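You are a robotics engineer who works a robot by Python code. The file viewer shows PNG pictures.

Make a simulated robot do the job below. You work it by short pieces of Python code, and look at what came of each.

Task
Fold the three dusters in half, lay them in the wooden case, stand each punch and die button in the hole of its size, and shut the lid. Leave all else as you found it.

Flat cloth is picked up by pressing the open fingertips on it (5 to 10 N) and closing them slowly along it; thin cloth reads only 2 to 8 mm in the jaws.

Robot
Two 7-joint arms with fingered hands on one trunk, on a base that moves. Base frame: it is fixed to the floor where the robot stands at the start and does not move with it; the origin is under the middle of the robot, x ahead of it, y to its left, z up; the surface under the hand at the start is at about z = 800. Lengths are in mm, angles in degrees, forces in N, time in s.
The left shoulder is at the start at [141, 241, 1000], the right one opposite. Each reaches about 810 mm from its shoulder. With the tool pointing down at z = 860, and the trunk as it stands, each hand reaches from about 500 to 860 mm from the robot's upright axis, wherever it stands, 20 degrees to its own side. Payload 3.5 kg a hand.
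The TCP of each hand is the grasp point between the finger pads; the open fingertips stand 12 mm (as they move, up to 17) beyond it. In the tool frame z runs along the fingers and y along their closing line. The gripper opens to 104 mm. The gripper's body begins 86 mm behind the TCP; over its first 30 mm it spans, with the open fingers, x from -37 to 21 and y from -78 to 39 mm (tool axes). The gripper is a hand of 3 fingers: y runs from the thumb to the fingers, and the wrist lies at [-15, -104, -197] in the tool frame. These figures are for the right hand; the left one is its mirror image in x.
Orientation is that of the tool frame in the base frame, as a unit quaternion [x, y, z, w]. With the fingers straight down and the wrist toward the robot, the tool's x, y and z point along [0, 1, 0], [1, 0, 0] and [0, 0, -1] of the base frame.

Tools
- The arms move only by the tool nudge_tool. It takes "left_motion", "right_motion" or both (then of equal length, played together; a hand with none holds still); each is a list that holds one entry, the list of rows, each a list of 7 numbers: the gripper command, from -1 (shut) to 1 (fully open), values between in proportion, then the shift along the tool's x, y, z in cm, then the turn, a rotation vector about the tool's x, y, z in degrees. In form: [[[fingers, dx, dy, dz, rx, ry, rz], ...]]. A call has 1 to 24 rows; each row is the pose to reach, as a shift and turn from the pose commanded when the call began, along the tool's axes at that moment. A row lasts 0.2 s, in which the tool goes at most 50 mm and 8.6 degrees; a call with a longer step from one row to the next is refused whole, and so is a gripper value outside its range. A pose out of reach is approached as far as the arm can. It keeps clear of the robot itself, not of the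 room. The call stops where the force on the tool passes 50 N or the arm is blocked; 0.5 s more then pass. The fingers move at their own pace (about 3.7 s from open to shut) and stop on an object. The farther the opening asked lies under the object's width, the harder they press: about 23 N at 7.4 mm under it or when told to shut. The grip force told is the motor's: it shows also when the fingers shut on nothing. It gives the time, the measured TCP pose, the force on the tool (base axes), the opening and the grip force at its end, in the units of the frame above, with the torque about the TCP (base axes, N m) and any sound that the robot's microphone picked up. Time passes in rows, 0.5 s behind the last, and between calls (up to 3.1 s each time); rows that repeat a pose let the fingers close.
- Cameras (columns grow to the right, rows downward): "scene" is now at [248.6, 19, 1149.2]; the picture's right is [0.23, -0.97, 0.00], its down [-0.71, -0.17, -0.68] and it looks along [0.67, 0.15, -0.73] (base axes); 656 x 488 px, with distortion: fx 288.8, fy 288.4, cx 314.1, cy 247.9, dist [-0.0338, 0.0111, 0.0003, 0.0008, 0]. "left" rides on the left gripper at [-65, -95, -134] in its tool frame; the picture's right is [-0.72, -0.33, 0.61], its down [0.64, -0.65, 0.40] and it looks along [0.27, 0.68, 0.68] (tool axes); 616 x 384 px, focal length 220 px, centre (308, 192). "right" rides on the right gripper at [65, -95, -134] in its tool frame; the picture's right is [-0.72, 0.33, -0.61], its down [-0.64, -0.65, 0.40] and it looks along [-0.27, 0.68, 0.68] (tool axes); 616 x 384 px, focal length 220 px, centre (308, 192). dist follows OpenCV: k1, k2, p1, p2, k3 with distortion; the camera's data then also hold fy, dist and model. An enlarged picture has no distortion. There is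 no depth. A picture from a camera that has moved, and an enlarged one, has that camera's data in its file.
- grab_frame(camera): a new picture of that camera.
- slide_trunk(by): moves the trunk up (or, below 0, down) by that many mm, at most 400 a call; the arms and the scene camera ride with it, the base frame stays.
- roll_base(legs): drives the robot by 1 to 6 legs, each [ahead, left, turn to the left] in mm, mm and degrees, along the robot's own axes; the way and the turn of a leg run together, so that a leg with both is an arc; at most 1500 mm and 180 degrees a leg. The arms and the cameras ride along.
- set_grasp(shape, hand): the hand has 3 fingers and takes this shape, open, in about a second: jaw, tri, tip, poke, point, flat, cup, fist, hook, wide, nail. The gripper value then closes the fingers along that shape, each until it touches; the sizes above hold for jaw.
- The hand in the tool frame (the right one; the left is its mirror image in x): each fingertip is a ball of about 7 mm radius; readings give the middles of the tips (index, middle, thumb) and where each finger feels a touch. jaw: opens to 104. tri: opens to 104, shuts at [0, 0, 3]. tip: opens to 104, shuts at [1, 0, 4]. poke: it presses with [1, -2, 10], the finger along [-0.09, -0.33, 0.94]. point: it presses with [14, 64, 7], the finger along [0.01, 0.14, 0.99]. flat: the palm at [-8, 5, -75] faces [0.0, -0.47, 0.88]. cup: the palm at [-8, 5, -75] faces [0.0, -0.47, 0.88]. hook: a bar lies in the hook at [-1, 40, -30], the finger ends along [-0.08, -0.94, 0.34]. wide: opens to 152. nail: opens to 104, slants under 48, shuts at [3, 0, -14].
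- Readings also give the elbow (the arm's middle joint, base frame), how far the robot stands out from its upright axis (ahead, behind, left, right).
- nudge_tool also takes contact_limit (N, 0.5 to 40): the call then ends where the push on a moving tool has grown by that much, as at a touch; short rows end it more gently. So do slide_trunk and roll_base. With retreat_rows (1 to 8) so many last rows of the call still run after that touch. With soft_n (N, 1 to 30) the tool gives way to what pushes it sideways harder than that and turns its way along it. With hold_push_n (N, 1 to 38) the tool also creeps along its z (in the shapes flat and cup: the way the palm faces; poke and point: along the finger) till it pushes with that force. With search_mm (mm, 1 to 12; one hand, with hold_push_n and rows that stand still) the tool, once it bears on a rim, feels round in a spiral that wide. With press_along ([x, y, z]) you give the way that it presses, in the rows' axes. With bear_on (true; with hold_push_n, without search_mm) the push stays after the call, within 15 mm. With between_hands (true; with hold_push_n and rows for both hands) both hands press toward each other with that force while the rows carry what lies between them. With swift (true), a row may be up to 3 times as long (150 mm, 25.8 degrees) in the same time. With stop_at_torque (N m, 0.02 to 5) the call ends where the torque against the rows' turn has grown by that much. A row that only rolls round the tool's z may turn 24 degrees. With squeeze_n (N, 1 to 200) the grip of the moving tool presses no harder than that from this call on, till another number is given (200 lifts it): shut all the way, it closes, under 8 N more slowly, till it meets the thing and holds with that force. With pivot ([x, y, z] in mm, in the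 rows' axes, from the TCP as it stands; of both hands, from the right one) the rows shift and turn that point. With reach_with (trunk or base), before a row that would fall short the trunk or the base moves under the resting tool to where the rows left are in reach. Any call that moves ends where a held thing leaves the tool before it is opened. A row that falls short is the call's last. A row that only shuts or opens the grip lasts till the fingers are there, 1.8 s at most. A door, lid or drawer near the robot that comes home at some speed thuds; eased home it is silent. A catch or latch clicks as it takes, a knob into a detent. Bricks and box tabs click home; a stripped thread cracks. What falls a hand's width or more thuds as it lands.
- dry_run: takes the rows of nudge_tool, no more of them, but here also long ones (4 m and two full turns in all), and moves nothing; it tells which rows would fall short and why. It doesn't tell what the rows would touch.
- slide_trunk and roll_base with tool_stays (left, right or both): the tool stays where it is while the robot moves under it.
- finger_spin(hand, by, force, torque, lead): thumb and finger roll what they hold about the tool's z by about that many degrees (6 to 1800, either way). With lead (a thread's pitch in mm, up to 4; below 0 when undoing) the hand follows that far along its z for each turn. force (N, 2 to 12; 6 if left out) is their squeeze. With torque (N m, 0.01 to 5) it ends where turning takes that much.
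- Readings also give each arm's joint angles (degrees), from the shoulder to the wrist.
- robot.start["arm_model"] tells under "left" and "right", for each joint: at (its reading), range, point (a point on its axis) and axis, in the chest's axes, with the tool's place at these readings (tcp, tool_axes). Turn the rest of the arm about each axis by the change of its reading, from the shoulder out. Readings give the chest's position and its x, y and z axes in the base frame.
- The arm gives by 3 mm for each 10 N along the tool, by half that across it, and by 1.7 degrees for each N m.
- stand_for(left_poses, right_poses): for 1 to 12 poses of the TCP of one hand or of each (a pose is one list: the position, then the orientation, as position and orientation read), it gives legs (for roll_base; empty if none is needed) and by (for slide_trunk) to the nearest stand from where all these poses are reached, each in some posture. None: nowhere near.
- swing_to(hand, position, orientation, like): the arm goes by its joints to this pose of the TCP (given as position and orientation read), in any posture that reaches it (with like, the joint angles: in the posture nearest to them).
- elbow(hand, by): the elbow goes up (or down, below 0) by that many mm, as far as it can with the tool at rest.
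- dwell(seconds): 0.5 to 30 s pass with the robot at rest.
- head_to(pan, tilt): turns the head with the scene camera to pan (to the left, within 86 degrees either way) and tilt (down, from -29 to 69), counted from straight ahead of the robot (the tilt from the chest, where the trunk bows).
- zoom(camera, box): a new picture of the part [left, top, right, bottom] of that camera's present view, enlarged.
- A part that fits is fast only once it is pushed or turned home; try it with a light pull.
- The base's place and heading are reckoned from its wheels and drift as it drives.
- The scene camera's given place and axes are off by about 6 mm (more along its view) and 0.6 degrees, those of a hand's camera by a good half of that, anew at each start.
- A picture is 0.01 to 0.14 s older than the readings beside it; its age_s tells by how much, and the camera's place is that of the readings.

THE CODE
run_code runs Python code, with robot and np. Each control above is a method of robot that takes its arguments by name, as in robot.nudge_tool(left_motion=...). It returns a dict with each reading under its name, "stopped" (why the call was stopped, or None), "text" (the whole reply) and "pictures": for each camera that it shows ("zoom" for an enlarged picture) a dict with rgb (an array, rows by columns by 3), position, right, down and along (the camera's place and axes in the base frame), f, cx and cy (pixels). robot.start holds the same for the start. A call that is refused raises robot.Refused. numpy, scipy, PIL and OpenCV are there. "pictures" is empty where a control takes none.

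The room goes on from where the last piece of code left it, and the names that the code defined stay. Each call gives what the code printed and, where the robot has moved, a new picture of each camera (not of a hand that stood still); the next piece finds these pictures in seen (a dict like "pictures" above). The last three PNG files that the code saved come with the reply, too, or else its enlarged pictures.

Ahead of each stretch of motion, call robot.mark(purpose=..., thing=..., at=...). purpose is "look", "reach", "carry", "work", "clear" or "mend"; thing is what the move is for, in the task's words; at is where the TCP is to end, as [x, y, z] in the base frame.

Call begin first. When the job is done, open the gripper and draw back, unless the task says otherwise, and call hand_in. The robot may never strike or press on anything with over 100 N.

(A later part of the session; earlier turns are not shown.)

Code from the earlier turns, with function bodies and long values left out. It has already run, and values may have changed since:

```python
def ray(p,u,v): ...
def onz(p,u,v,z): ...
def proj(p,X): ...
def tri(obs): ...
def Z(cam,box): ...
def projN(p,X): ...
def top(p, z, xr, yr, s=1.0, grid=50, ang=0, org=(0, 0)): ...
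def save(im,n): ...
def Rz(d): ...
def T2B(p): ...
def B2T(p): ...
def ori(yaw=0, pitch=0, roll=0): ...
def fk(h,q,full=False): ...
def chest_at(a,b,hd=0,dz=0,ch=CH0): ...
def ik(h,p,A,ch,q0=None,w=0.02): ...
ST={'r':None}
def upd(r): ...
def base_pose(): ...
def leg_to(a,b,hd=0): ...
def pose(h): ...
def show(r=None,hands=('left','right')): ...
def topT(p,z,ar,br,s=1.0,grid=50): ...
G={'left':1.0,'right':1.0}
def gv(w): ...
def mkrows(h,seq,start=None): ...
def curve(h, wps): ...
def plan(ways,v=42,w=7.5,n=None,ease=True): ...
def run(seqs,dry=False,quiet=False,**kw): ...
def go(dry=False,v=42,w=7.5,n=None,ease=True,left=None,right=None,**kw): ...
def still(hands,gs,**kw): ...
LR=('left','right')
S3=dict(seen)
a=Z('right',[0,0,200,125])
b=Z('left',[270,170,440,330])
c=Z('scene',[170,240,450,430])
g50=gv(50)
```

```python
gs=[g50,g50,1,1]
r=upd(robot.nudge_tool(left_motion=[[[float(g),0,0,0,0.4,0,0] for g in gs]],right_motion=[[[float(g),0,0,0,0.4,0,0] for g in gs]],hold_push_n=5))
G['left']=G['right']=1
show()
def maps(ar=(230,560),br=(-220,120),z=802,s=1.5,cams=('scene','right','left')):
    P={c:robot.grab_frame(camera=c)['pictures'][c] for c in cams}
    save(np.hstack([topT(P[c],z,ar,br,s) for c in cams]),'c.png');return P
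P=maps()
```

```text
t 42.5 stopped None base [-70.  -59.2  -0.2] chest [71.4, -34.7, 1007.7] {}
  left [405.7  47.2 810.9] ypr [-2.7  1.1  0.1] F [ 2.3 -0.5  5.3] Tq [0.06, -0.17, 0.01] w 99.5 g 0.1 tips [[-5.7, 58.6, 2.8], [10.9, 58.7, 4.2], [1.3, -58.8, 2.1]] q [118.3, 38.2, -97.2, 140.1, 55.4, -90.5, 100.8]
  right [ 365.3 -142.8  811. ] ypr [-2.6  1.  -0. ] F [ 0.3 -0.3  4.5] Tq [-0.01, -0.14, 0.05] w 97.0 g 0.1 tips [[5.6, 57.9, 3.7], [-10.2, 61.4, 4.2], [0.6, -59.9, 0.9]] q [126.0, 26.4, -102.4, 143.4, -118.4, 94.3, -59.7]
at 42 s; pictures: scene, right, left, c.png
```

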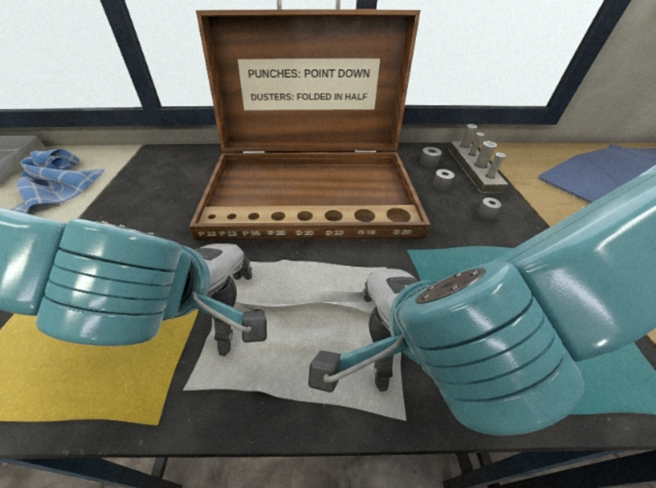

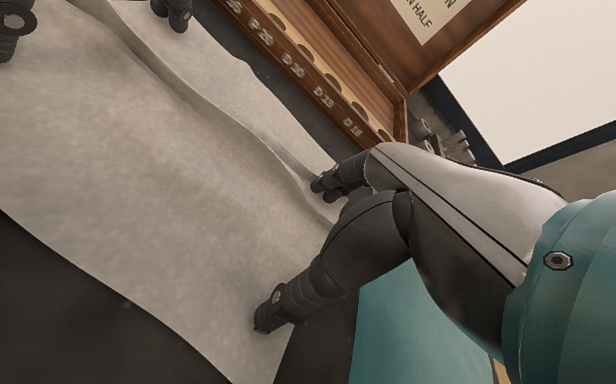

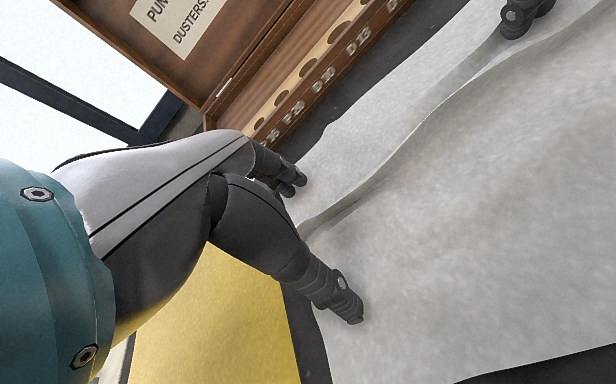

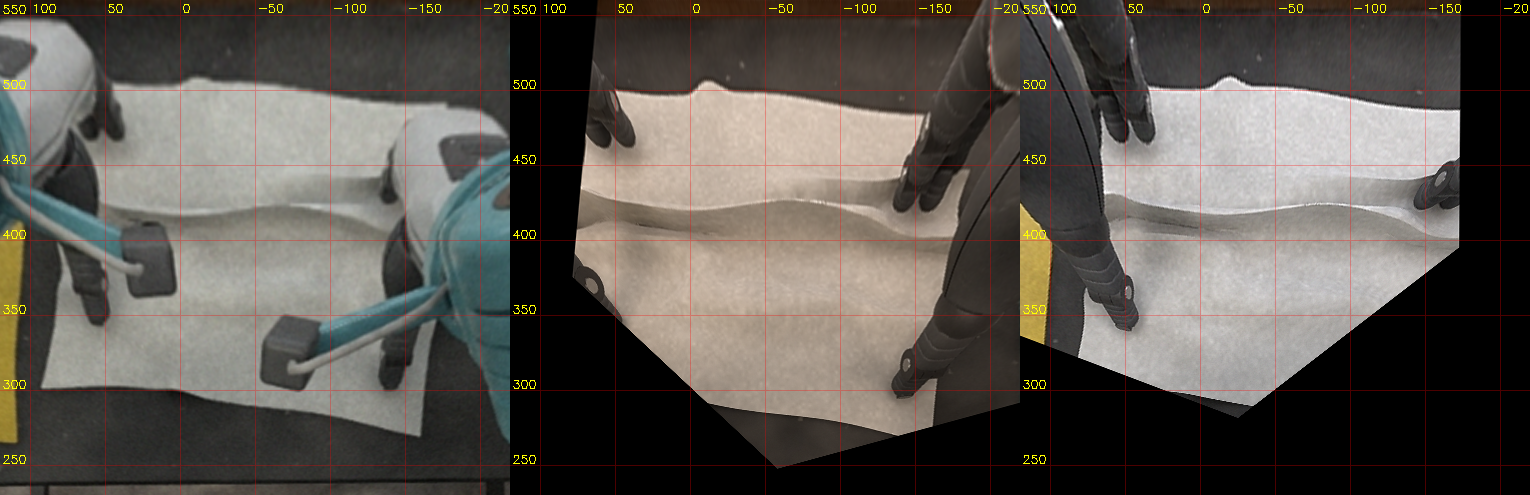

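```python
r=go(left=[([407,46,832],ori(-2.7,-1),1),([428,35,834],ori(-2.7,-4),1),([430,35,821],ori(-2.7,-4),1)],
     right=[([367,-143,834],ori(-2.7,-1),1),([411,-146,836],ori(-2.7,-4),1),([414,-146,821],ori(-2.7,-4),1)],v=16)
r=still(LR,[1]*4,hold_push_n=5)
def slide(ds,n,g=None,**kw):
    out={}
    for h,d in ds.items():
        p,A=pose(h);dd=A.T@T2B(d)/10
        out[h+'_motion']=[[[float(G[h] if g is None else g)]+(dd*(i+1)/n).tolist()+[0,0,0] for i in range(n)]]
    r=upd(robot.nudge_tool(**out,**kw));show(r,tuple(ds));return r
r=slide({'left':[36,0,0],'right':[42,0,0]},7,hold_push_n=5)
P=maps()
```

```text
t 44.2 stopped None base [-70.  -59.2  -0.2] chest [72.0, -34.5, 1007.5] {}
  left [429.9  35.2 817.7] ypr [-2.7 -4.2 -0. ] F [-0.5  0.4 -0.3] Tq [-0.05, -0.1, 0.01] w 102.1 g 0.2 tips [[-5.7, 58.6, 2.8], [10.9, 58.7, 4.2], [-0.2, -59.9, 2.2]] q [118.3, 36.0, -94.2, 130.3, 63.0, -87.6, 93.2]
  right [ 414.1 -146.5  817.9] ypr [-2.7 -4.2 -0. ] F [ 0.6 -0.  -0.2] Tq [0.02, 0.07, 0.03] w 97.0 g 0.1 tips [[5.6, 57.9, 3.7], [-11.0, 59.1, 5.3], [-0.5, -58.8, 2.4]] q [125.1, 31.1, -100.3, 131.5, -113.7, 87.1, -75.3]
t 45.6 stopped None base [-70.  -59.2  -0.2] chest [71.1, -34.9, 1007.8] {}
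  left [429.3  35.  815.8] ypr [-2.7 -3.7  0.1] F [-0.4 -0.   4.8] Tq [0.06, -0.32, 0.05] w 101.8 g 0.1 tips [[-5.7, 58.6, 2.8], [10.8, 59.9, 4.1], [-0.2, -59.9, 2.2]] q [117.9, 36.0, -94.5, 130.6, 62.0, -87.6, 93.7]
  right [ 414.4 -146.3  815.9] ypr [-2.7 -3.5  0. ] F [-0.1 -0.8  5.4] Tq [-0.02, -0.16, 0.02] w 96.3 g 0.0 tips [[5.6, 57.9, 3.7], [-11.0, 59.1, 5.3], [-0.5, -58.8, 2.4]] q [124.7, 31.0, -100.8, 131.8, -115.0, 87.2, -74.8]
t 47.9 stopped None base [-70.  -59.2  -0.2] chest [70.6, -35.0, 1007.8] {}
  left [463.4  34.8 815.3] ypr [-2.7 -3.8  0. ] F [-2.6  0.4  4.9] Tq [0.02, -0.25, 0.05] w 102.1 g 0.0 tips [[-5.7, 58.6, 2.8], [10.5, 62.4, 3.2], [-0.2, -59.9, 2.2]] q [116.9, 35.3, -94.2, 123.1, 61.8, -84.6, 87.5]
  right [ 454.2 -146.4  815.8] ypr [-2.8 -3.6 -0.1] F [-3.8 -0.6  6.4] Tq [-0.06, -0.42, -0.05] w 97.0 g 0.1 tips [[5.6, 57.9, 3.7], [-10.8, 59.2, 2.8], [-0.5, -58.8, 2.4]] q [123.7, 30.9, -101.1, 123.4, -115.5, 83.8, -82.1]
at 50 s; pictures: scene, right, left, c.png
```

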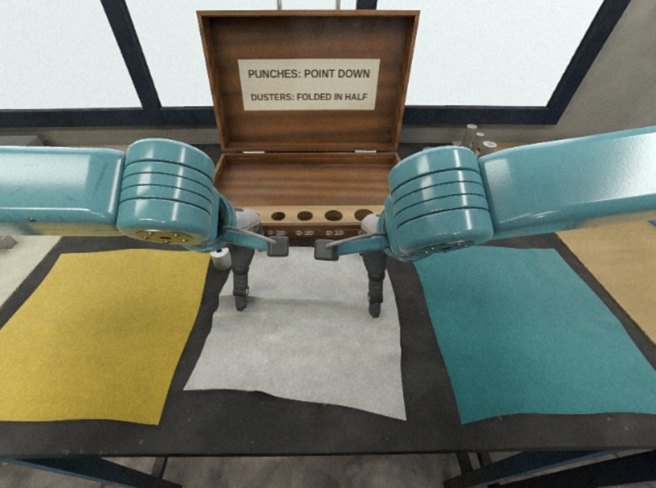

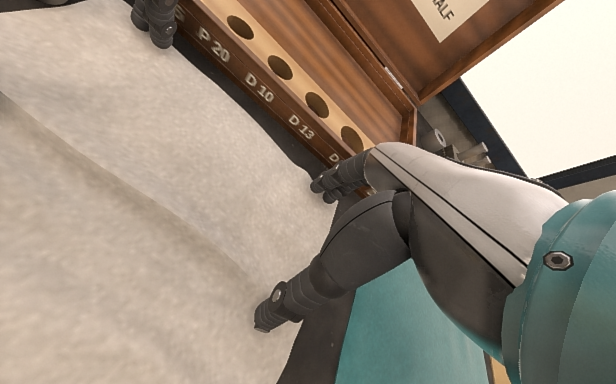

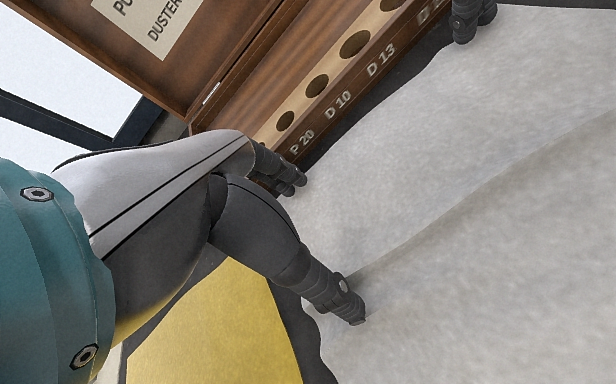

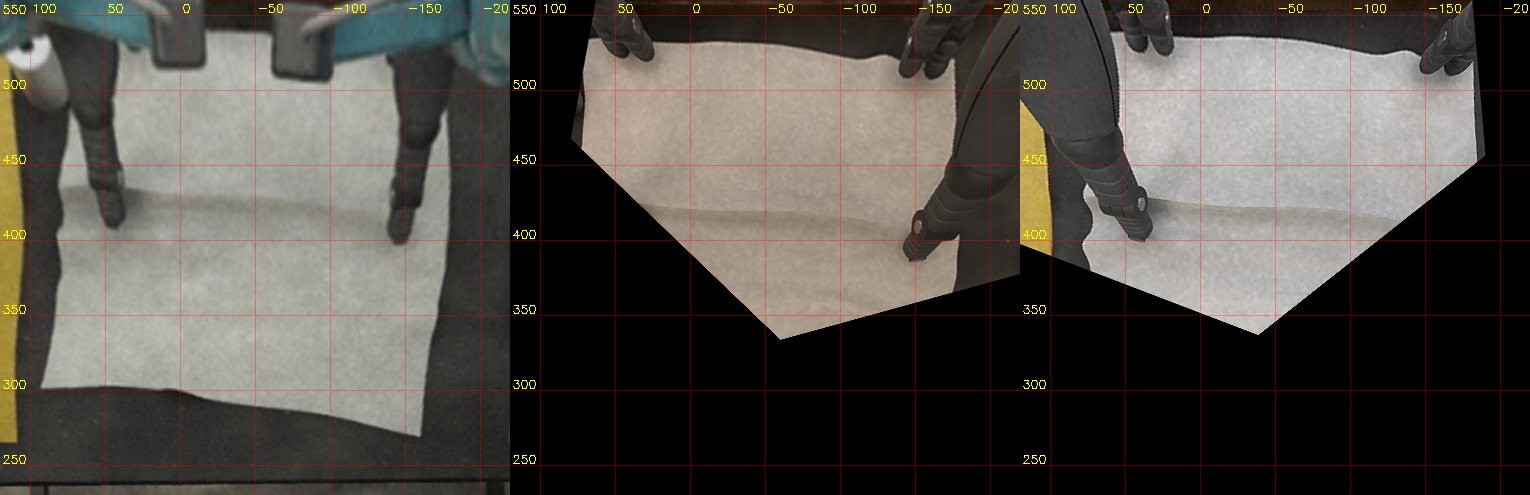

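```python
robot.mark(purpose='reach',thing='white duster',at=T2B([395,-143,812]).tolist())
g40=gv(40)
r=go(left=[([461,35,836],ori(-3,-3),1),([422,50,840],ori(-6,0.6),g40),([414,52,832],ori(-6,0.6),g40)],
     right=[([452,-146,836],ori(-3,-3),1),([403,-144,840],ori(-6,0.5),g40),([395,-143,832],ori(-6,0.5),g40)],v=9)
def press(hands,dz,F,n=5):
    r=upd(robot.nudge_tool(**{h+'_motion':[[[float(G[h]),0,0,dz/10*min(1,(i+1)/2),0,0,0] for i in range(n+2)]] for h in hands},hold_push_n=F));show(r,hands);return r
r0=ST['r']
r=press(LR,13,8)
```

```text
t 52.6 stopped None base [-70.  -59.2  -0.2] chest [71.8, -34.5, 1007.7] {}
  left [415.6  52.7 829.7] ypr [-6.1 -0.2  0.1] F [-0.  -0.6  0.5] Tq [0.1, 0.02, 0.06] w 39.0 g 0.0 tips [[-5.8, 25.5, 4.9], [10.8, 26.1, 3.6], [0.1, -28.2, 2.4]] q [119.2, 41.5, -93.4, 137.8, 60.1, -87.5, 92.0]
  right [ 396.5 -143.2  829.3] ypr [-6.1 -0.2  0.1] F [ 0.7 -0.6 -0.4] Tq [0.09, 0.07, 0.06] w 37.8 g 0.1 tips [[5.5, 27.5, 3.8], [-11.8, 25.8, 3.5], [-0.1, -28.1, 3.1]] q [126.2, 28.2, -99.0, 136.4, -114.5, 93.6, -65.8]
t 54.2 stopped None base [-70.  -59.2  -0.2] chest [71.1, -34.9, 1007.8] {}
  left [415.8  52.4 812.4] ypr [-6.1  0.2  0.1] F [0.2 0.7 7.9] Tq [0.14, 0.03, 0.06] w 39.7 g 0.1 tips [[-5.5, 26.8, 4.1], [10.8, 26.1, 3.6], [0.1, -28.2, 2.4]] q [116.6, 41.3, -95.1, 138.2, 55.8, -87.2, 92.9]
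  right [ 396.6 -142.8  812.5] ypr [-6.2  0.   0.2] F [ 0.6 -1.5  7.9] Tq [-0.04, 0.15, 0.03] w 40.8 g 0.0 tips [[5.5, 27.5, 3.8], [-10.5, 27.0, 3.4], [-0.1, -28.1, 3.1]] q [124.0, 27.7, -101.1, 136.5, -118.0, 93.3, -64.5]
at 54 s; pictures: scene, right, left
```

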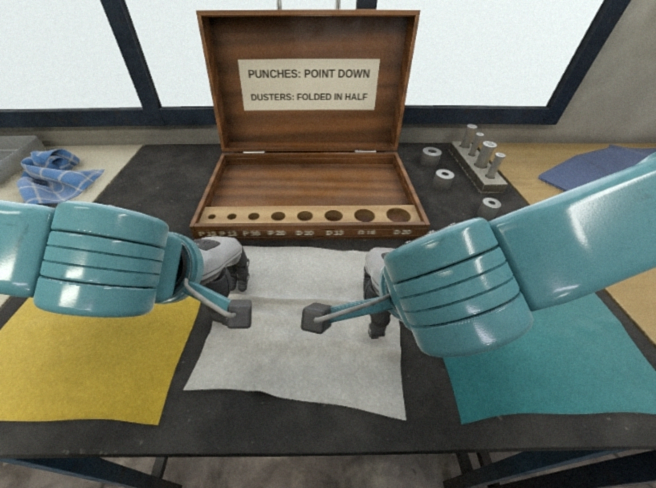

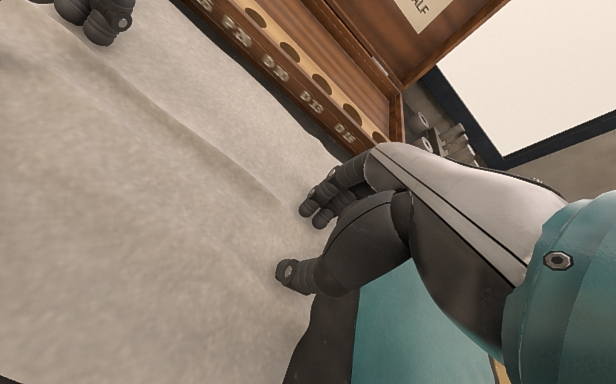

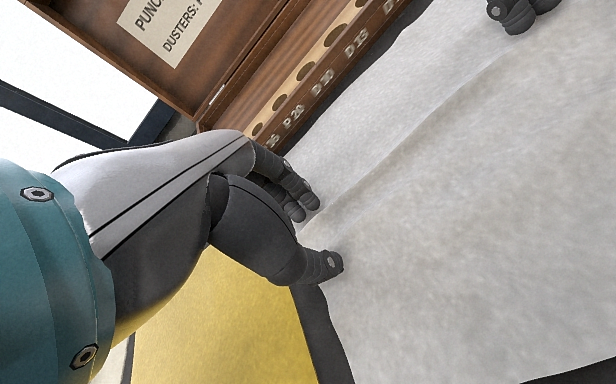

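```python
robot.mark(purpose='work',thing='white duster (pinch up the midline)',at=T2B([396,-143,812]).tolist())
r=still(LR,[-1,-1],hold_push_n=8)
P=maps()
a=Z('right',[230,185,370,325]);b=Z('left',[255,180,375,290])
save(np.hstack([a['rgb'],b['rgb']]),'a.png')
```

```text
t 56.9 stopped None base [-70.  -59.1  -0.2] chest [71.1, -34.7, 1007.8] {}
  left [416.2  51.6 811.9] ypr [-6.2  0.4 -0.1] F [-0.6 -2.3 10.7] Tq [-0.05, -0.03, 0.02] w 4.6 g 23.2 tips [[-6.8, 1.5, 3.0], [10.8, 6.8, 1.4], [0.9, -4.2, -0.2]] q [116.3, 41.4, -95.1, 138.2, 55.4, -87.0, 93.1]
  right [ 397.5 -140.2  811. ] ypr [-6.1  0.1  0.6] F [3.1 4.6 6.1] Tq [0.12, 0.04, 0.02] w 4.0 g 23.0 tips [[5.1, -0.8, 1.4], [-11.2, 8.8, 1.7], [-3.8, 0.9, -2.1]] q [123.7, 27.5, -101.2, 136.4, -118.7, 93.1, -64.2]
at 57 s; pictures: scene, right, left, c.png, a.png
```

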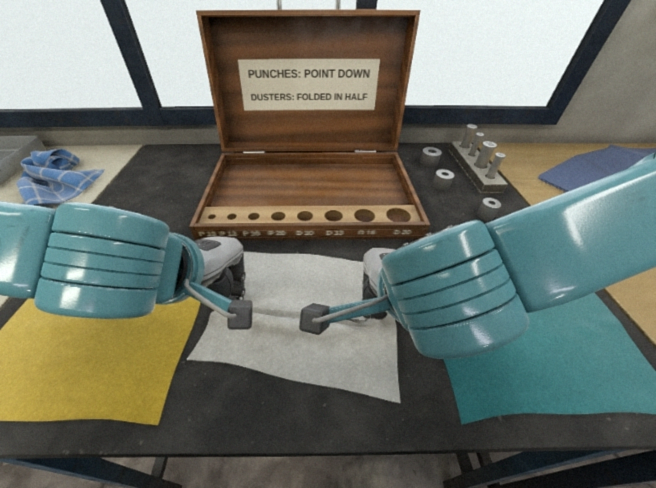

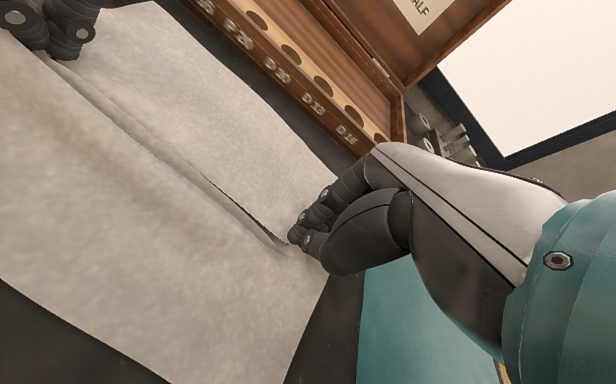

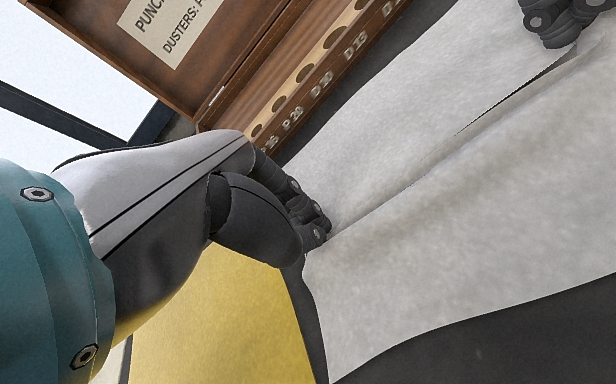

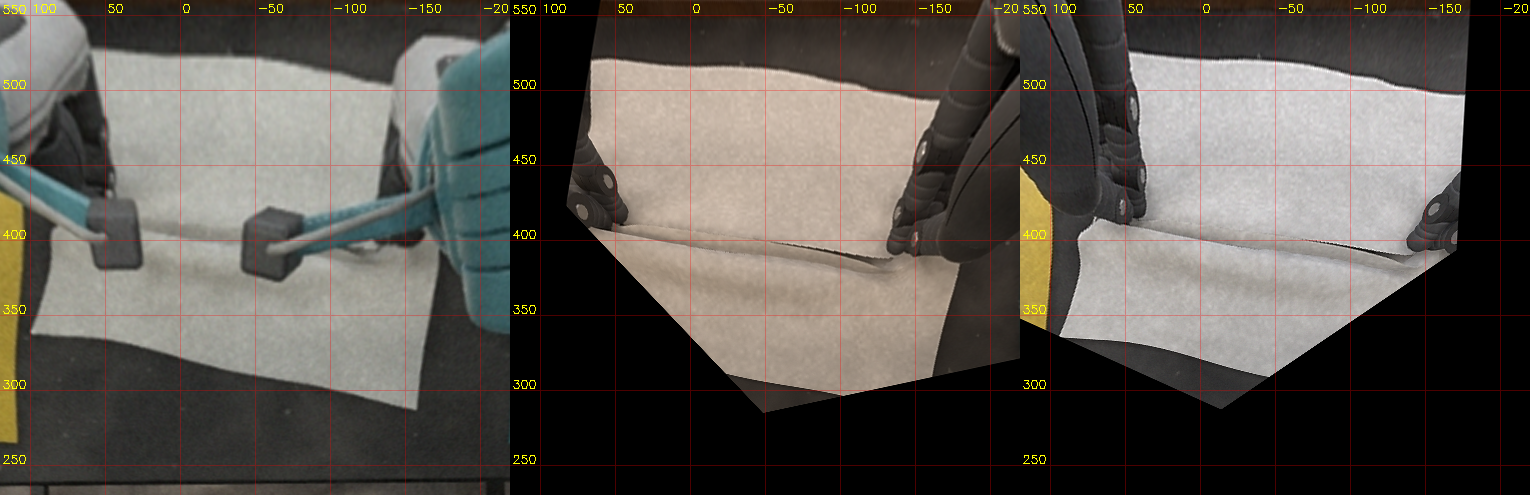

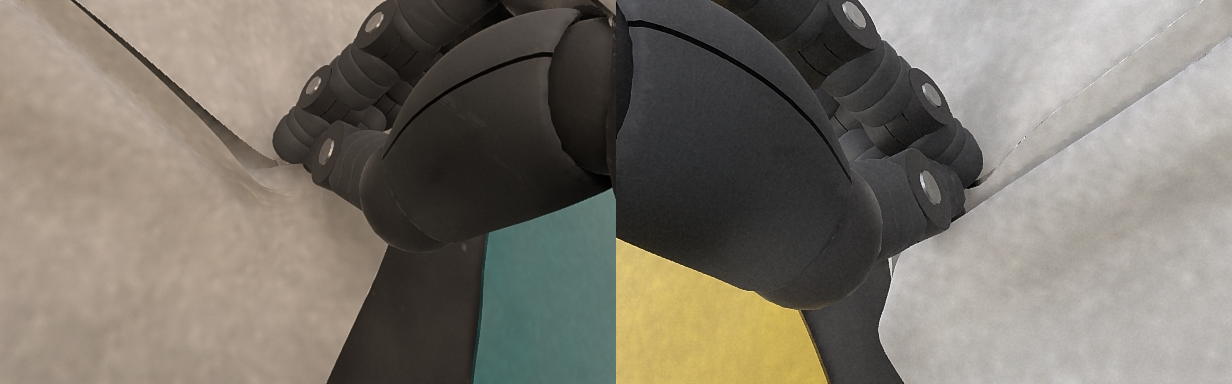

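```python
robot.mark(purpose='work',thing='white duster (fold by lifting its midline)',at=T2B([410,-146,985]).tolist())
r=go(left=[([416,52,840],ori(-6,0),-1),([414,50,900],ori(-4,0),-1),([412,48,985],ori(0,0),-1)],
     right=[([397,-141,840],ori(-6,0),-1),([401,-143,900],ori(-4,0),-1),([412,-146,985],ori(0,0),-1)],v=24)
```

```text
t 58.6 stopped stopped in row 5 (right hand): the held thing left the tool; the commanded pose is now the measured one base [-70.  -59.2  -0.2] chest [71.4, -34.7, 1008.5] {}
  left [414.4  51.  889.7] ypr [-4.  -0.3 -0. ] F [-0.1  0.3 -0.2] Tq [-0.05, -0.02, -0.02] w 0.0 g 22.6 tips [[-5.6, -1.0, 3.1], [10.7, 6.1, 2.6], [2.2, -2.4, -0.3]] q [125.7, 40.3, -86.2, 134.9, 71.9, -91.9, 90.4]
  right [ 399.7 -145.2  890.4] ypr [-4.4 -0.4 -0.7] F [ 0.5 -0.5 -0.7] Tq [0.08, 0.04, 0.03] w 1.0 g 22.9 tips [[4.7, -3.6, 1.7], [-12.6, 7.9, 1.9], [-3.9, 1.7, -2.4]] q [132.1, 30.1, -91.4, 133.1, -104.0, 95.1, -74.3]
at 59 s; pictures: scene, right, left
```

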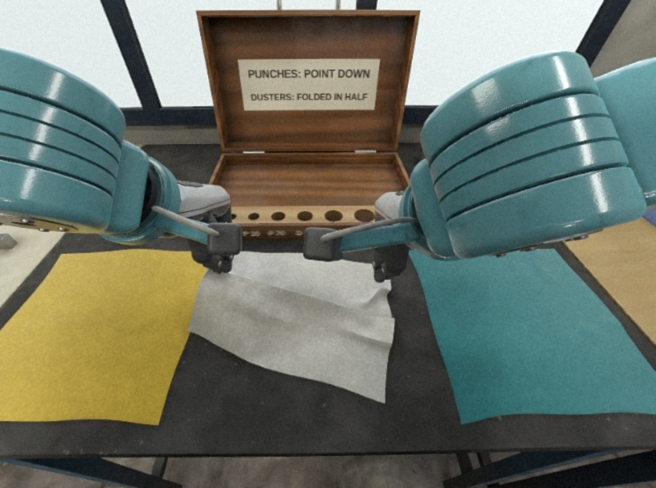

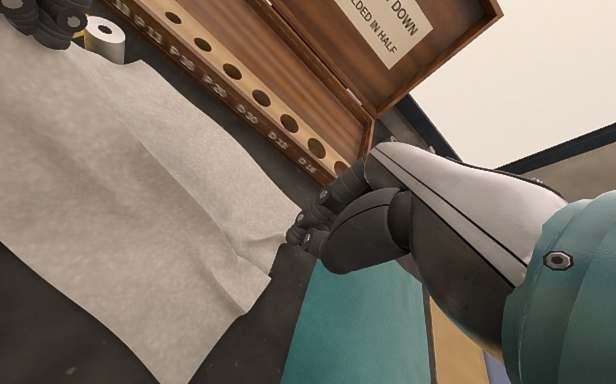

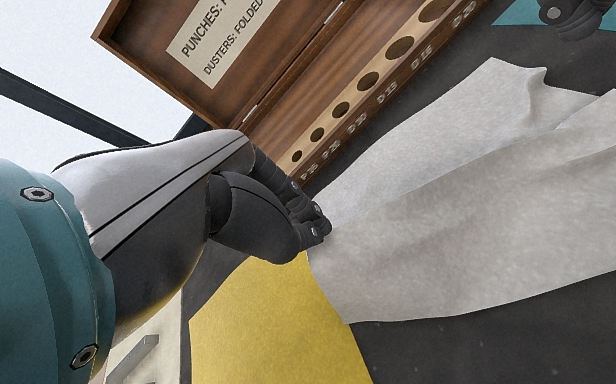

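```python
P=maps()
a=Z('right',[0,0,130,82]);b=Z('left',[255,170,375,290]);c=Z('scene',[160,220,420,420])
save(np.hstack([a['rgb'],b['rgb']]),'a.png');save(c['rgb'],'b.png')
```

```text
at 59 s; pictures: c.png, a.png, b.png
```

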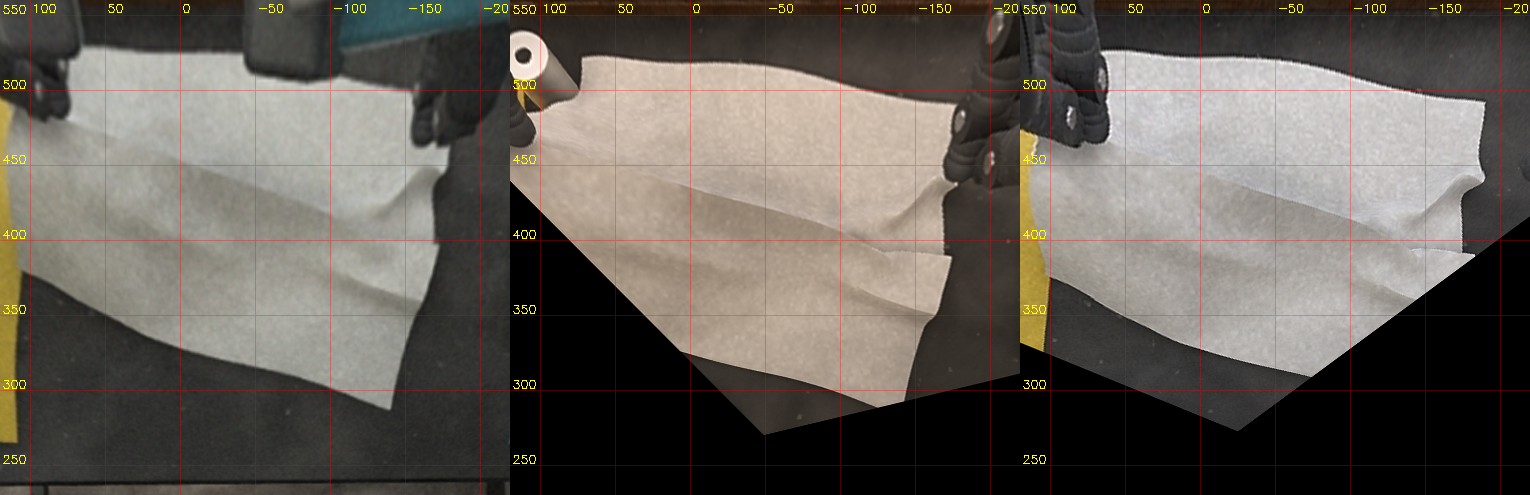

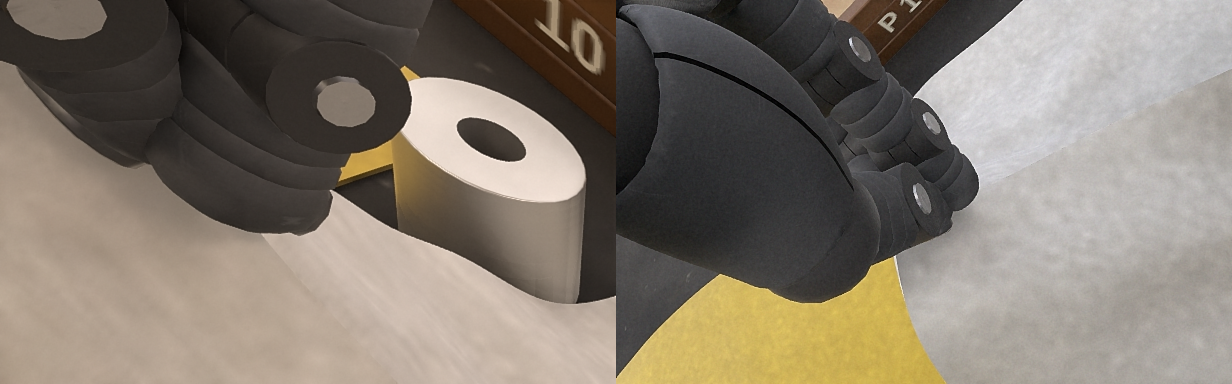

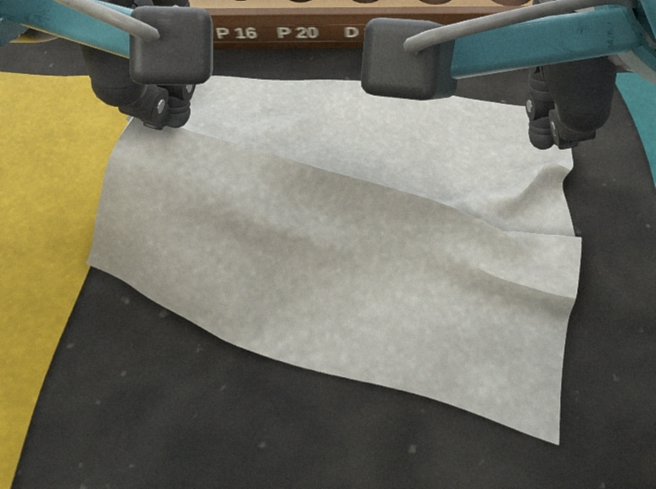

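```python
X,e=tri([(c,88,265),(P['left'],343,324)]);print(B2T(X),e)
X,e=tri([(c,559,444),(seen['right'],178,392)]);print(B2T(onz(c,559,444,802)))
# reach checks with the trunk as it is
for a0 in (-70,-130,-170):
    ch=chest_at(a0,-57)
    print('stand',a0)
    for nm,a,z,pt in [('pick',300,812,0),('high',400,1110,0),('high',400,1110,15),('touch',640,1070,15),('mid',770,945,15),('end',665,830,5)]:
        q,e,el=ik('right',T2B([a,-57-98,z]),ori(0,pt),ch)
        print(nm,q,round(e,1),el)
r=robot.dry_run(right_motion=[mkrows('right',[(T2B([315,-115,812]),ori(-15),-1)])]);print(r['text'])
```

```text
[370.1  98.1 818.9] [0.7 0.7]
[ 287.1 -140.2  802. ]
stand -70
pick [ 115.2   19.9  -88.9  142.  -110.8  108.7  -61.3] 53.3 [ 362.9 -372.9 1028.2]
high [ 156.7   30.6  -81.4  104.4  -78.1  101.  -104.5] 0.0 [ 254.9 -426.6 1202.9]
high [158.6  33.7 -80.6 117.6 -88.9  98.  -96.2] 0.0 [ 243.1 -441.  1203.5]
touch [ 140.9   21.   -93.1   75.2 -106.6   75.1 -123.1] 0.0 [ 321.5 -378.7 1149.3]
mid [ 123.7    2.9  -99.4   33.3 -104.9   52.9 -141.3] 0.1 [ 365.8 -284.3 1067.8]
end [ 118.3   21.2 -100.3   76.9 -118.4   63.1 -114.4] 0.0 [ 359.8 -380.1 1037.7]
stand -130
pick [ 117.3   31.1  -93.5  142.  -118.7   98.8  -70.5] 16.1 [ 281.9 -428.5 1033.8]
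high [ 152.7   27.7  -84.1   94.   -84.2   98.2 -113. ] 0.0 [ 214.3 -412.2 1192.8]
high [ 153.9   32.1  -84.   109.   -95.8   93.9 -103.6] 0.0 [ 203.2 -433.5 1190.3]
touch [ 138.    11.4  -94.9   52.1 -103.4   68.4 -135.7] 0.0 [ 277.5 -329.1 1140.1]
mid [ 120.    -6.2  -99.3   11.4  -97.5   45.  -155.3] 40.2 [ 303.7 -236.6 1047.9]
end [ 116.3   10.6 -101.    51.1 -109.8   55.9 -129.9] 0.0 [ 311.1 -325.3 1028.7]
stand -170
pick [ 119.9   34.7  -97.4  138.9 -121.6   92.1  -74.9] 0.0 [ 231.7 -445.6 1042.3]
high [ 150.5   24.9  -85.9   85.6  -87.1   95.9 -119. ] 0.0 [ 186.2 -398.3 1187.5]
high [ 151.3   30.3  -86.1  102.1  -99.1   90.5 -108.6] 0.0 [ 175.3 -424.9 1183.5]
touch [ 135.    -3.4  -95.3   19.3  -96.2   63.7 -154.6] 0.2 [ 242.9 -251.  1124.8]
mid [ 119.1   -5.6 -102.6   11.4  -95.5   40.5 -154.5] 73.9 [ 265.4 -240.2 1041.7]
end [ 112.3   -6.9  -98.2   11.9  -97.2   51.  -155.7] 3.7 [ 266.7 -233.1 1008.7]
every row is in reach
right fingertips at the last pose, as now bent (base frame): [[333.0, 22.0, 809.0], [346.0, 5.0, 808.0], [335.0, 11.0, 813.0]]
at 59 s; pictures: scene
```

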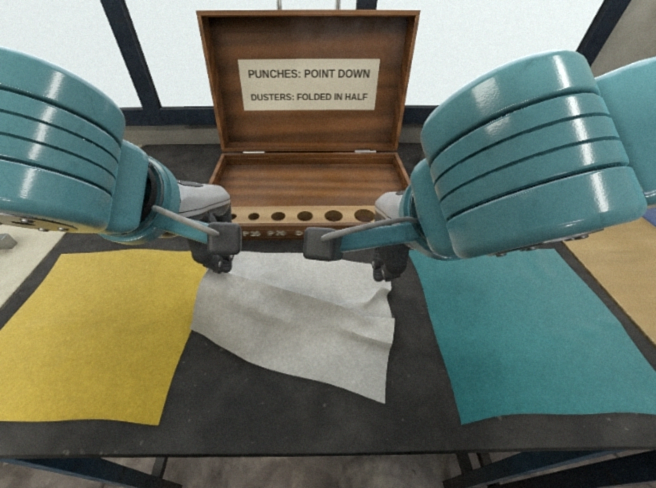

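```python
robot.mark(purpose='mend',thing='white duster (lay it down to take it by the near edge)',at=T2B([436,47,822]).tolist())
r=go(left=[([404,49,876],ori(-8,0),-1),([420,47,843],ori(-12,0),-1),([434,44,822],ori(-14,0),-1)],
     right=[([375,-137,885],ori(-9,0),g40),([350,-128,870],ori(-14,0),g40),([335,-124,850],ori(-18,0.3),g40)],v=15)
r=still(('left',),[g40])
P=maps()
```

```text
t 61.3 stopped None base [-70.  -59.2  -0.2] chest [71.7, -34.6, 1007.8] {}
  left [434.   43.8 822.1] ypr [-14.2  -0.3   0. ] F [ 0.  -0.7  0.2] Tq [0.11, 0.02, 0.06] w 0.0 g 23.2 tips [[-6.5, -2.1, 1.7], [10.7, 6.1, 2.6], [3.4, -0.4, -0.2]] q [116.3, 42.5, -92.7, 133.6, 58.6, -80.6, 80.7]
  right [ 335.1 -124.1  850. ] ypr [-18.    0.3   0.2] F [ 0.7 -0.1 -0.5] Tq [0.0, 0.05, 0.01] w 41.0 g 0.1 tips [[6.4, 27.0, 3.8], [-11.3, 27.0, 4.3], [-0.7, -28.6, 2.9]] q [138.1, 14.3, -98.8, 139.7, -96.7, 97.2, -39.3]
t 62.5 stopped None base [-70.  -59.2  -0.2] chest [71.7, -34.6, 1007.8] {}
  left [433.9  44.2 822.1] ypr [-14.1  -0.2   0. ] F [-0.1 -0.3  0.2] Tq [0.04, -0.01, 0.03] w 39.2 g 0.1 tips [[-5.8, 26.3, 4.2], [11.0, 26.3, 3.6], [0.2, -28.0, 3.3]] q [116.3, 42.6, -92.7, 133.6, 58.5, -80.6, 80.7]
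at 63 s; pictures: scene, right, left, c.png
```

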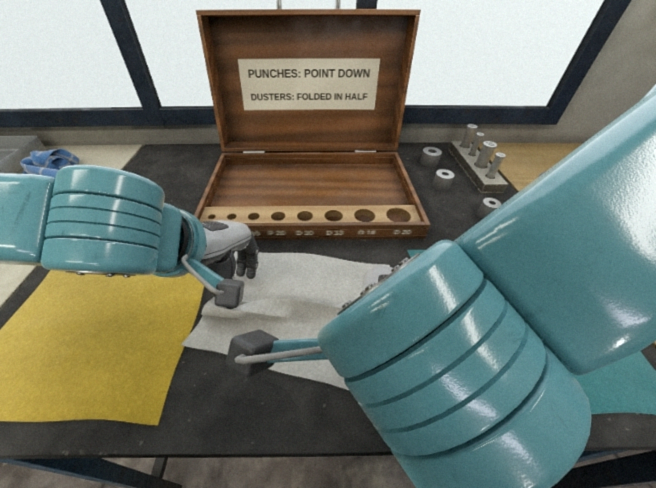

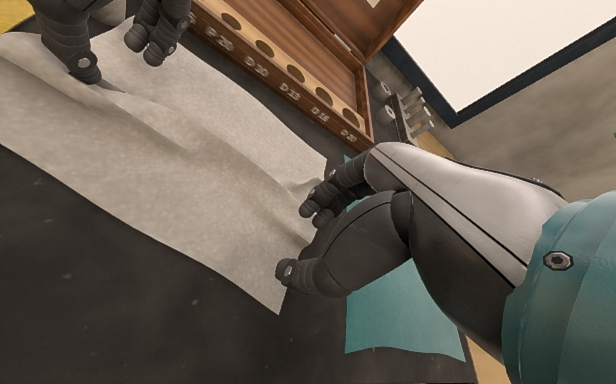

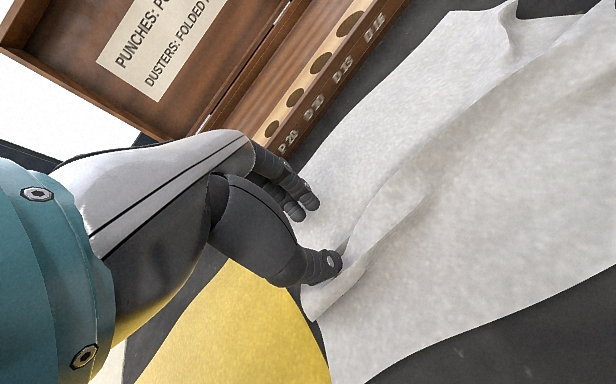

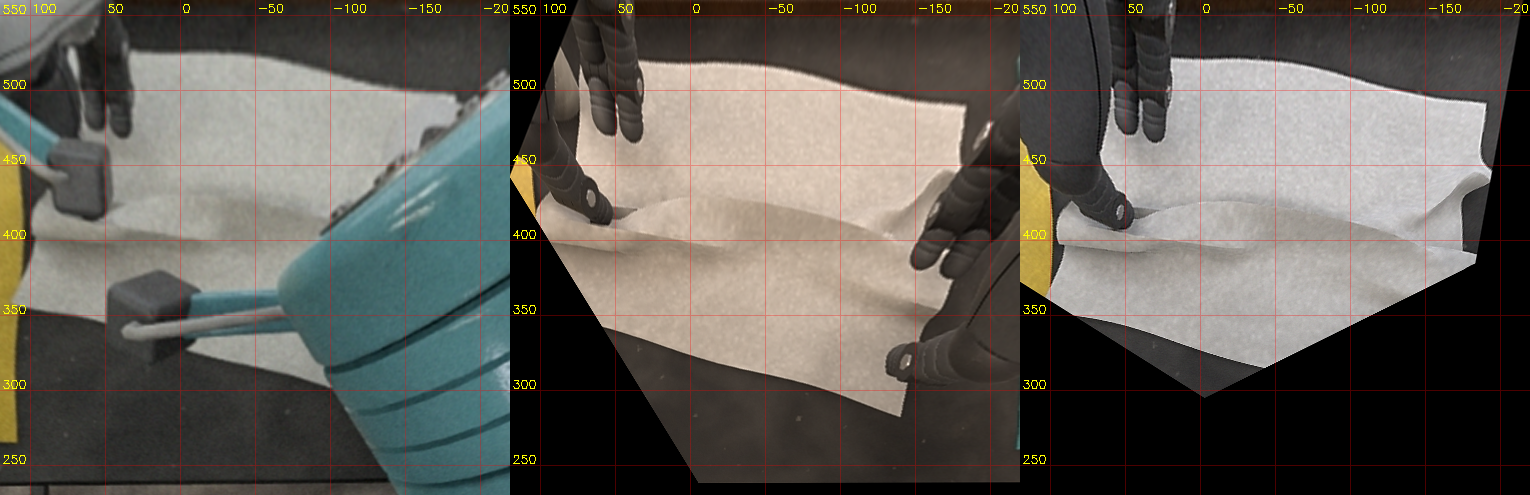

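```python
g30=gv(31);g34=gv(34)
Wl=[([428,47,845],ori(-14,0),g40),([384,69,848],ori(-14,0.3),g30),([374,73,830],ori(-14,0.3),g30)]
Wr=[([331,-123,846],ori(-18,0.2),g34),([324,-122,838],ori(-18,0.2),g34),([323,-122,830],ori(-18,0.2),g34)]
d=robot.dry_run(left_motion=[mkrows('left',[(T2B(w[0]),w[1],w[2]) for w in Wl]+[(T2B([374,73,810]),ori(-14),0)])],right_motion=[mkrows('right',[(T2B(w[0]),w[1],w[2]) for w in Wr]+[(T2B([323,-122,810]),ori(-18),0)])])
print(d['text'])
if d['text'].startswith('every'):
    robot.mark(purpose='reach',thing='white duster (near edge)',at=T2B([323,-122,812]).tolist())
    r=go(left=Wl,right=Wr,v=18)
    r=press(LR,13,8)
    P=maps()
```

```text
left hand would fall short: row 2, 3, 4 (row 2: joint 4 at its end (1 is at the shoulder); short by 7.0 mm and 0.0 degrees; the last pose is in reach with the trunk moved by 50.0 mm; with reach_with the robot looks for a place from which the rows are in reach)
left fingertips at the last pose, as now bent (base frame): [[345.0, 209.0, 806.0], [342.0, 226.0, 806.0], [290.0, 207.0, 807.0]]
right fingertips at the last pose, as now bent (base frame): [[371.0, 19.0, 806.0], [373.0, 2.0, 806.0], [317.0, 9.0, 807.0]]
at 63 s; pictures: scene
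```

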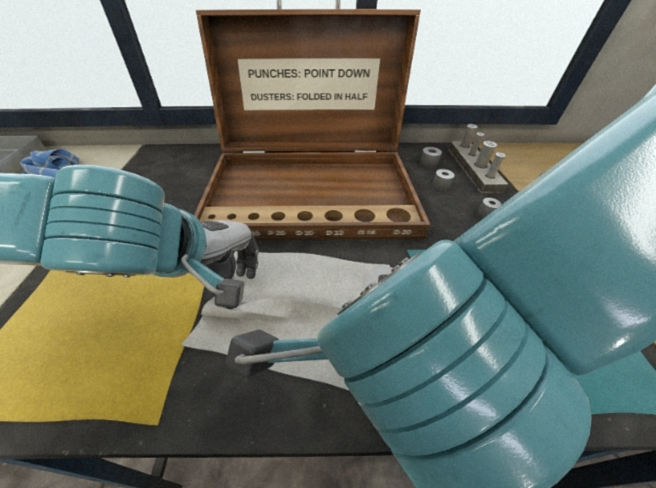

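```python
robot.mark(purpose='reach',thing='white duster (near edge)',at=T2B([323,-122,812]).tolist())
r=upd(robot.slide_trunk(by=70,tool_stays='both'));show();print(r['chest axes'],r['trunk travel left (down, up)'])
d=robot.dry_run(left_motion=[mkrows('left',[(T2B(w[0]),w[1],w[2]) for w in Wl]+[(T2B([374,73,810]),ori(-14),0)])],right_motion=[mkrows('right',[(T2B(w[0]),w[1],w[2]) for w in Wr]+[(T2B([323,-122,810]),ori(-18),0)])])
print(d['text'])
if d['text'].startswith('every'):
    r=go(left=Wl,right=Wr,v=18)
    r=press(LR,13,8)
    P=maps()
```

```text
t 64.3 stopped None base [-69.9 -59.3  -0.2] chest [43.4, -46.2, 1078.5] {}
  left [434.4  44.1 821. ] ypr [-14.1  -0.3   0. ] F [ 0.2 -0.4 -0.2] Tq [0.05, -0.0, 0.04] w 39.4 g 0.1 tips [[-5.8, 26.3, 4.2], [11.0, 26.3, 3.6], [0.2, -28.0, 3.3]] q [104.2, 40.8, -101.2, 126.0, 46.3, -72.0, 80.9]
  right [ 335.3 -123.8  849.5] ypr [-17.8   0.2   0.2] F [ 0.3 -0.5 -0.7] Tq [0.05, -0.01, 0.03] w 41.0 g 0.1 tips [[6.4, 27.0, 3.8], [-11.3, 27.0, 4.3], [-0.7, -28.6, 2.9]] q [125.9, 12.0, -112.7, 135.8, -112.1, 91.4, -37.6]
[[0.8953, 0.3674, -0.2518], [-0.3796, 0.9251, 0.0], [0.233, 0.0956, 0.9678]] [-173.0, 581.0]
every row is in reach
left fingertips at the last pose, as now bent (base frame): [[344.0, 209.0, 807.0], [342.0, 226.0, 807.0], [289.0, 207.0, 808.0]]
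right fingertips at the last pose, as now bent (base frame): [[372.0, 19.0, 806.0], [373.0, 2.0, 807.0], [317.0, 9.0, 807.0]]
t 66.4 stopped None base [-70.  -59.2  -0.2] chest [43.3, -46.2, 1078.2] {}
  left [373.   72.5 830.5] ypr [-14.1   0.4   0.1] F [-0.4 -0.1  0. ] Tq [0.01, -0.07, 0.04] w 32.2 g 0.1 tips [[-6.1, 23.1, 4.0], [10.8, 22.1, 3.0], [0.3, -22.6, 2.8]] q [104.7, 49.1, -102.0, 141.7, 42.9, -77.8, 86.1]
  right [ 322.5 -122.3  830.4] ypr [-18.1   0.2  -0.1] F [ 0.2 -0.7 -0.2] Tq [0.1, 0.01, 0.07] w 31.8 g 0.0 tips [[6.1, 24.1, 3.2], [-10.9, 24.2, 4.0], [0.3, -24.2, 3.1]] q [123.3, 9.0, -114.6, 136.6, -114.2, 92.8, -33.1]
t 68.0 stopped None base [-70.  -59.2  -0.2] chest [42.6, -46.6, 1078.3] {}
  left [374.   72.6 813.4] ypr [-14.1   0.9   0.2] F [ 0.3 -0.2  8.6] Tq [0.07, -0.09, 0.03] w 28.5 g 0.2 tips [[-6.0, 22.4, 4.7], [11.7, 22.3, 4.5], [0.3, -22.6, 2.8]] q [101.6, 48.9, -103.3, 140.8, 38.3, -77.0, 86.6]
  right [ 323.3 -122.   812.8] ypr [-18.1   0.5  -0. ] F [ 0.8 -0.1  8. ] Tq [-0.01, 0.0, 0.07] w 33.4 g 0.1 tips [[6.1, 24.1, 3.2], [-10.9, 24.2, 4.0], [0.4, -25.6, 3.0]] q [120.9, 8.1, -117.2, 135.6, -117.6, 92.5, -31.8]
at 68 s; pictures: scene, right, left, c.png
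```

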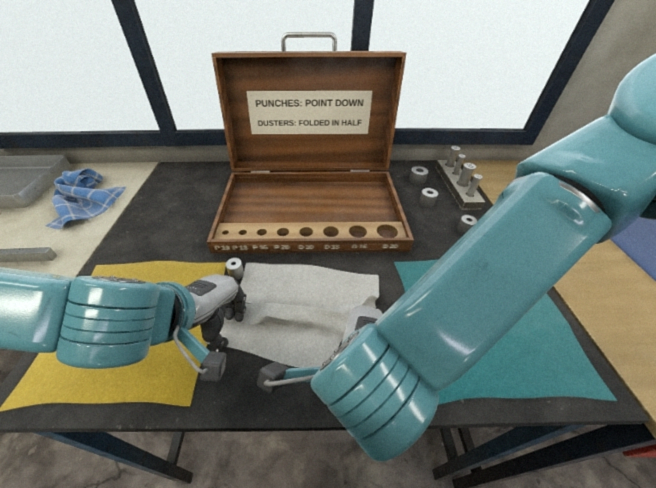

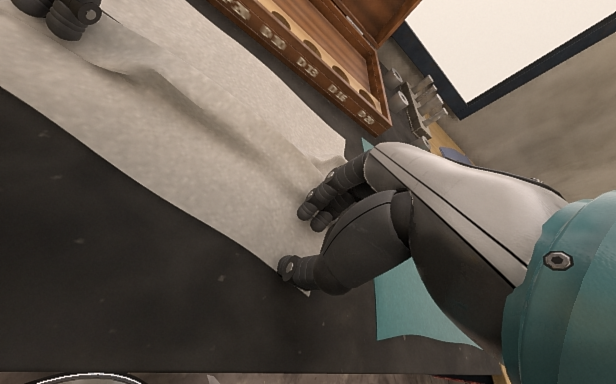

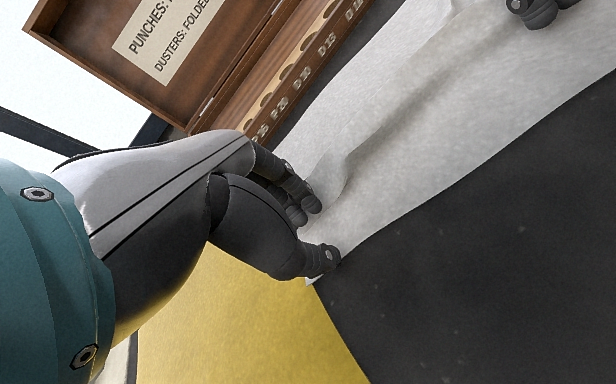

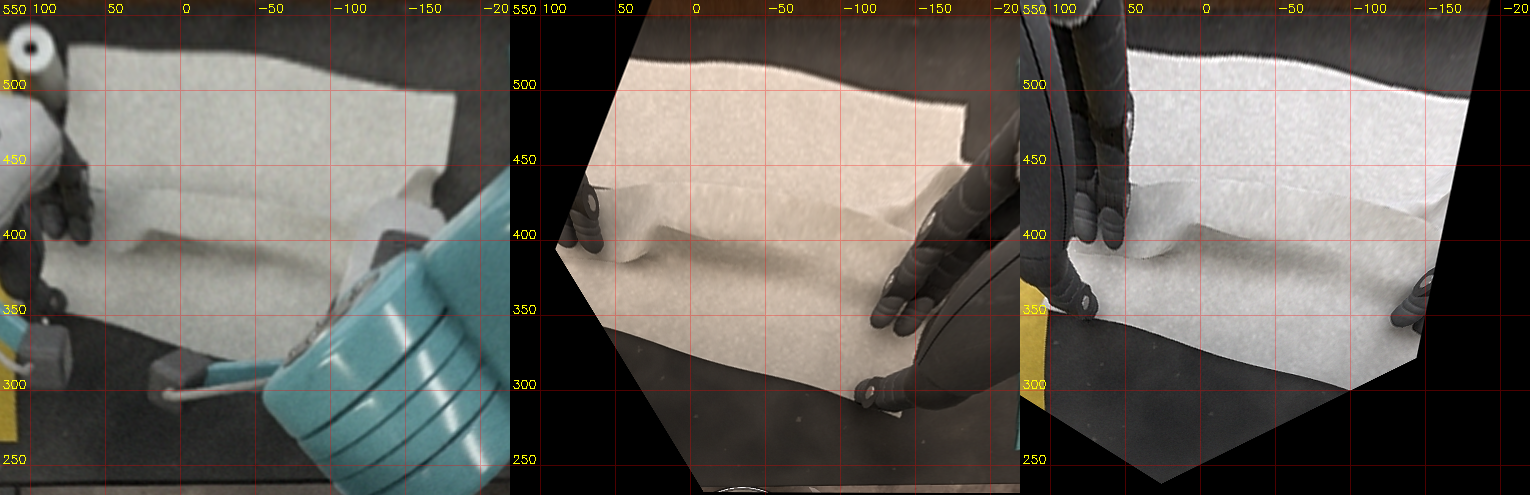

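```python
robot.mark(purpose='work',thing='white duster (pinch the near edge)',at=T2B([323,-120,812]).tolist())
def pinch(F=8,inw=0.2):
    r=upd(robot.nudge_tool(left_motion=[[[-1,0,0,0,0,0,0],[-1,-inw,0,0,0,0,0]]],right_motion=[[[-1,0,0,0,0,0,0],[-1,inw,0,0,0,0,0]]],hold_push_n=F))
    G['left']=G['right']=-1;show();return r
r=pinch()
a=Z('right',[230,185,370,325]);b=Z('left',[255,170,385,300])
save(np.hstack([a['rgb'],b['rgb']]),'a.png');P=maps()
```

```text
t 70.5 stopped stopped in row 1 (right hand): the held thing left the tool; the commanded pose is now the measured one base [-70.  -59.2  -0.2] chest [43.2, -46.4, 1078.1] {}
  left [374.8  72.4 813. ] ypr [-14.    1.1   0.1] F [-0.1  0.   0.1] Tq [0.0, -0.02, 0.02] w 4.3 g 22.8 tips [[-7.0, 11.1, 2.8], [10.5, 13.3, 2.1], [0.8, 7.8, 0.6]] q [101.4, 48.9, -103.3, 140.9, 37.9, -77.2, 86.7]
  right [ 322.7 -123.7  812.5] ypr [-18.1   0.4  -0.1] F [ 0.6 -1.2  3.6] Tq [-0.08, -0.03, 0.0] w 0.0 g 0.0 tips [[6.0, 1.0, 4.3], [-11.1, 7.5, 4.0], [-1.7, -7.0, 2.6]] q [121.0, 8.2, -117.3, 136.0, -117.5, 92.6, -31.7]
at 71 s; pictures: scene, right, left, a.png, c.png
```

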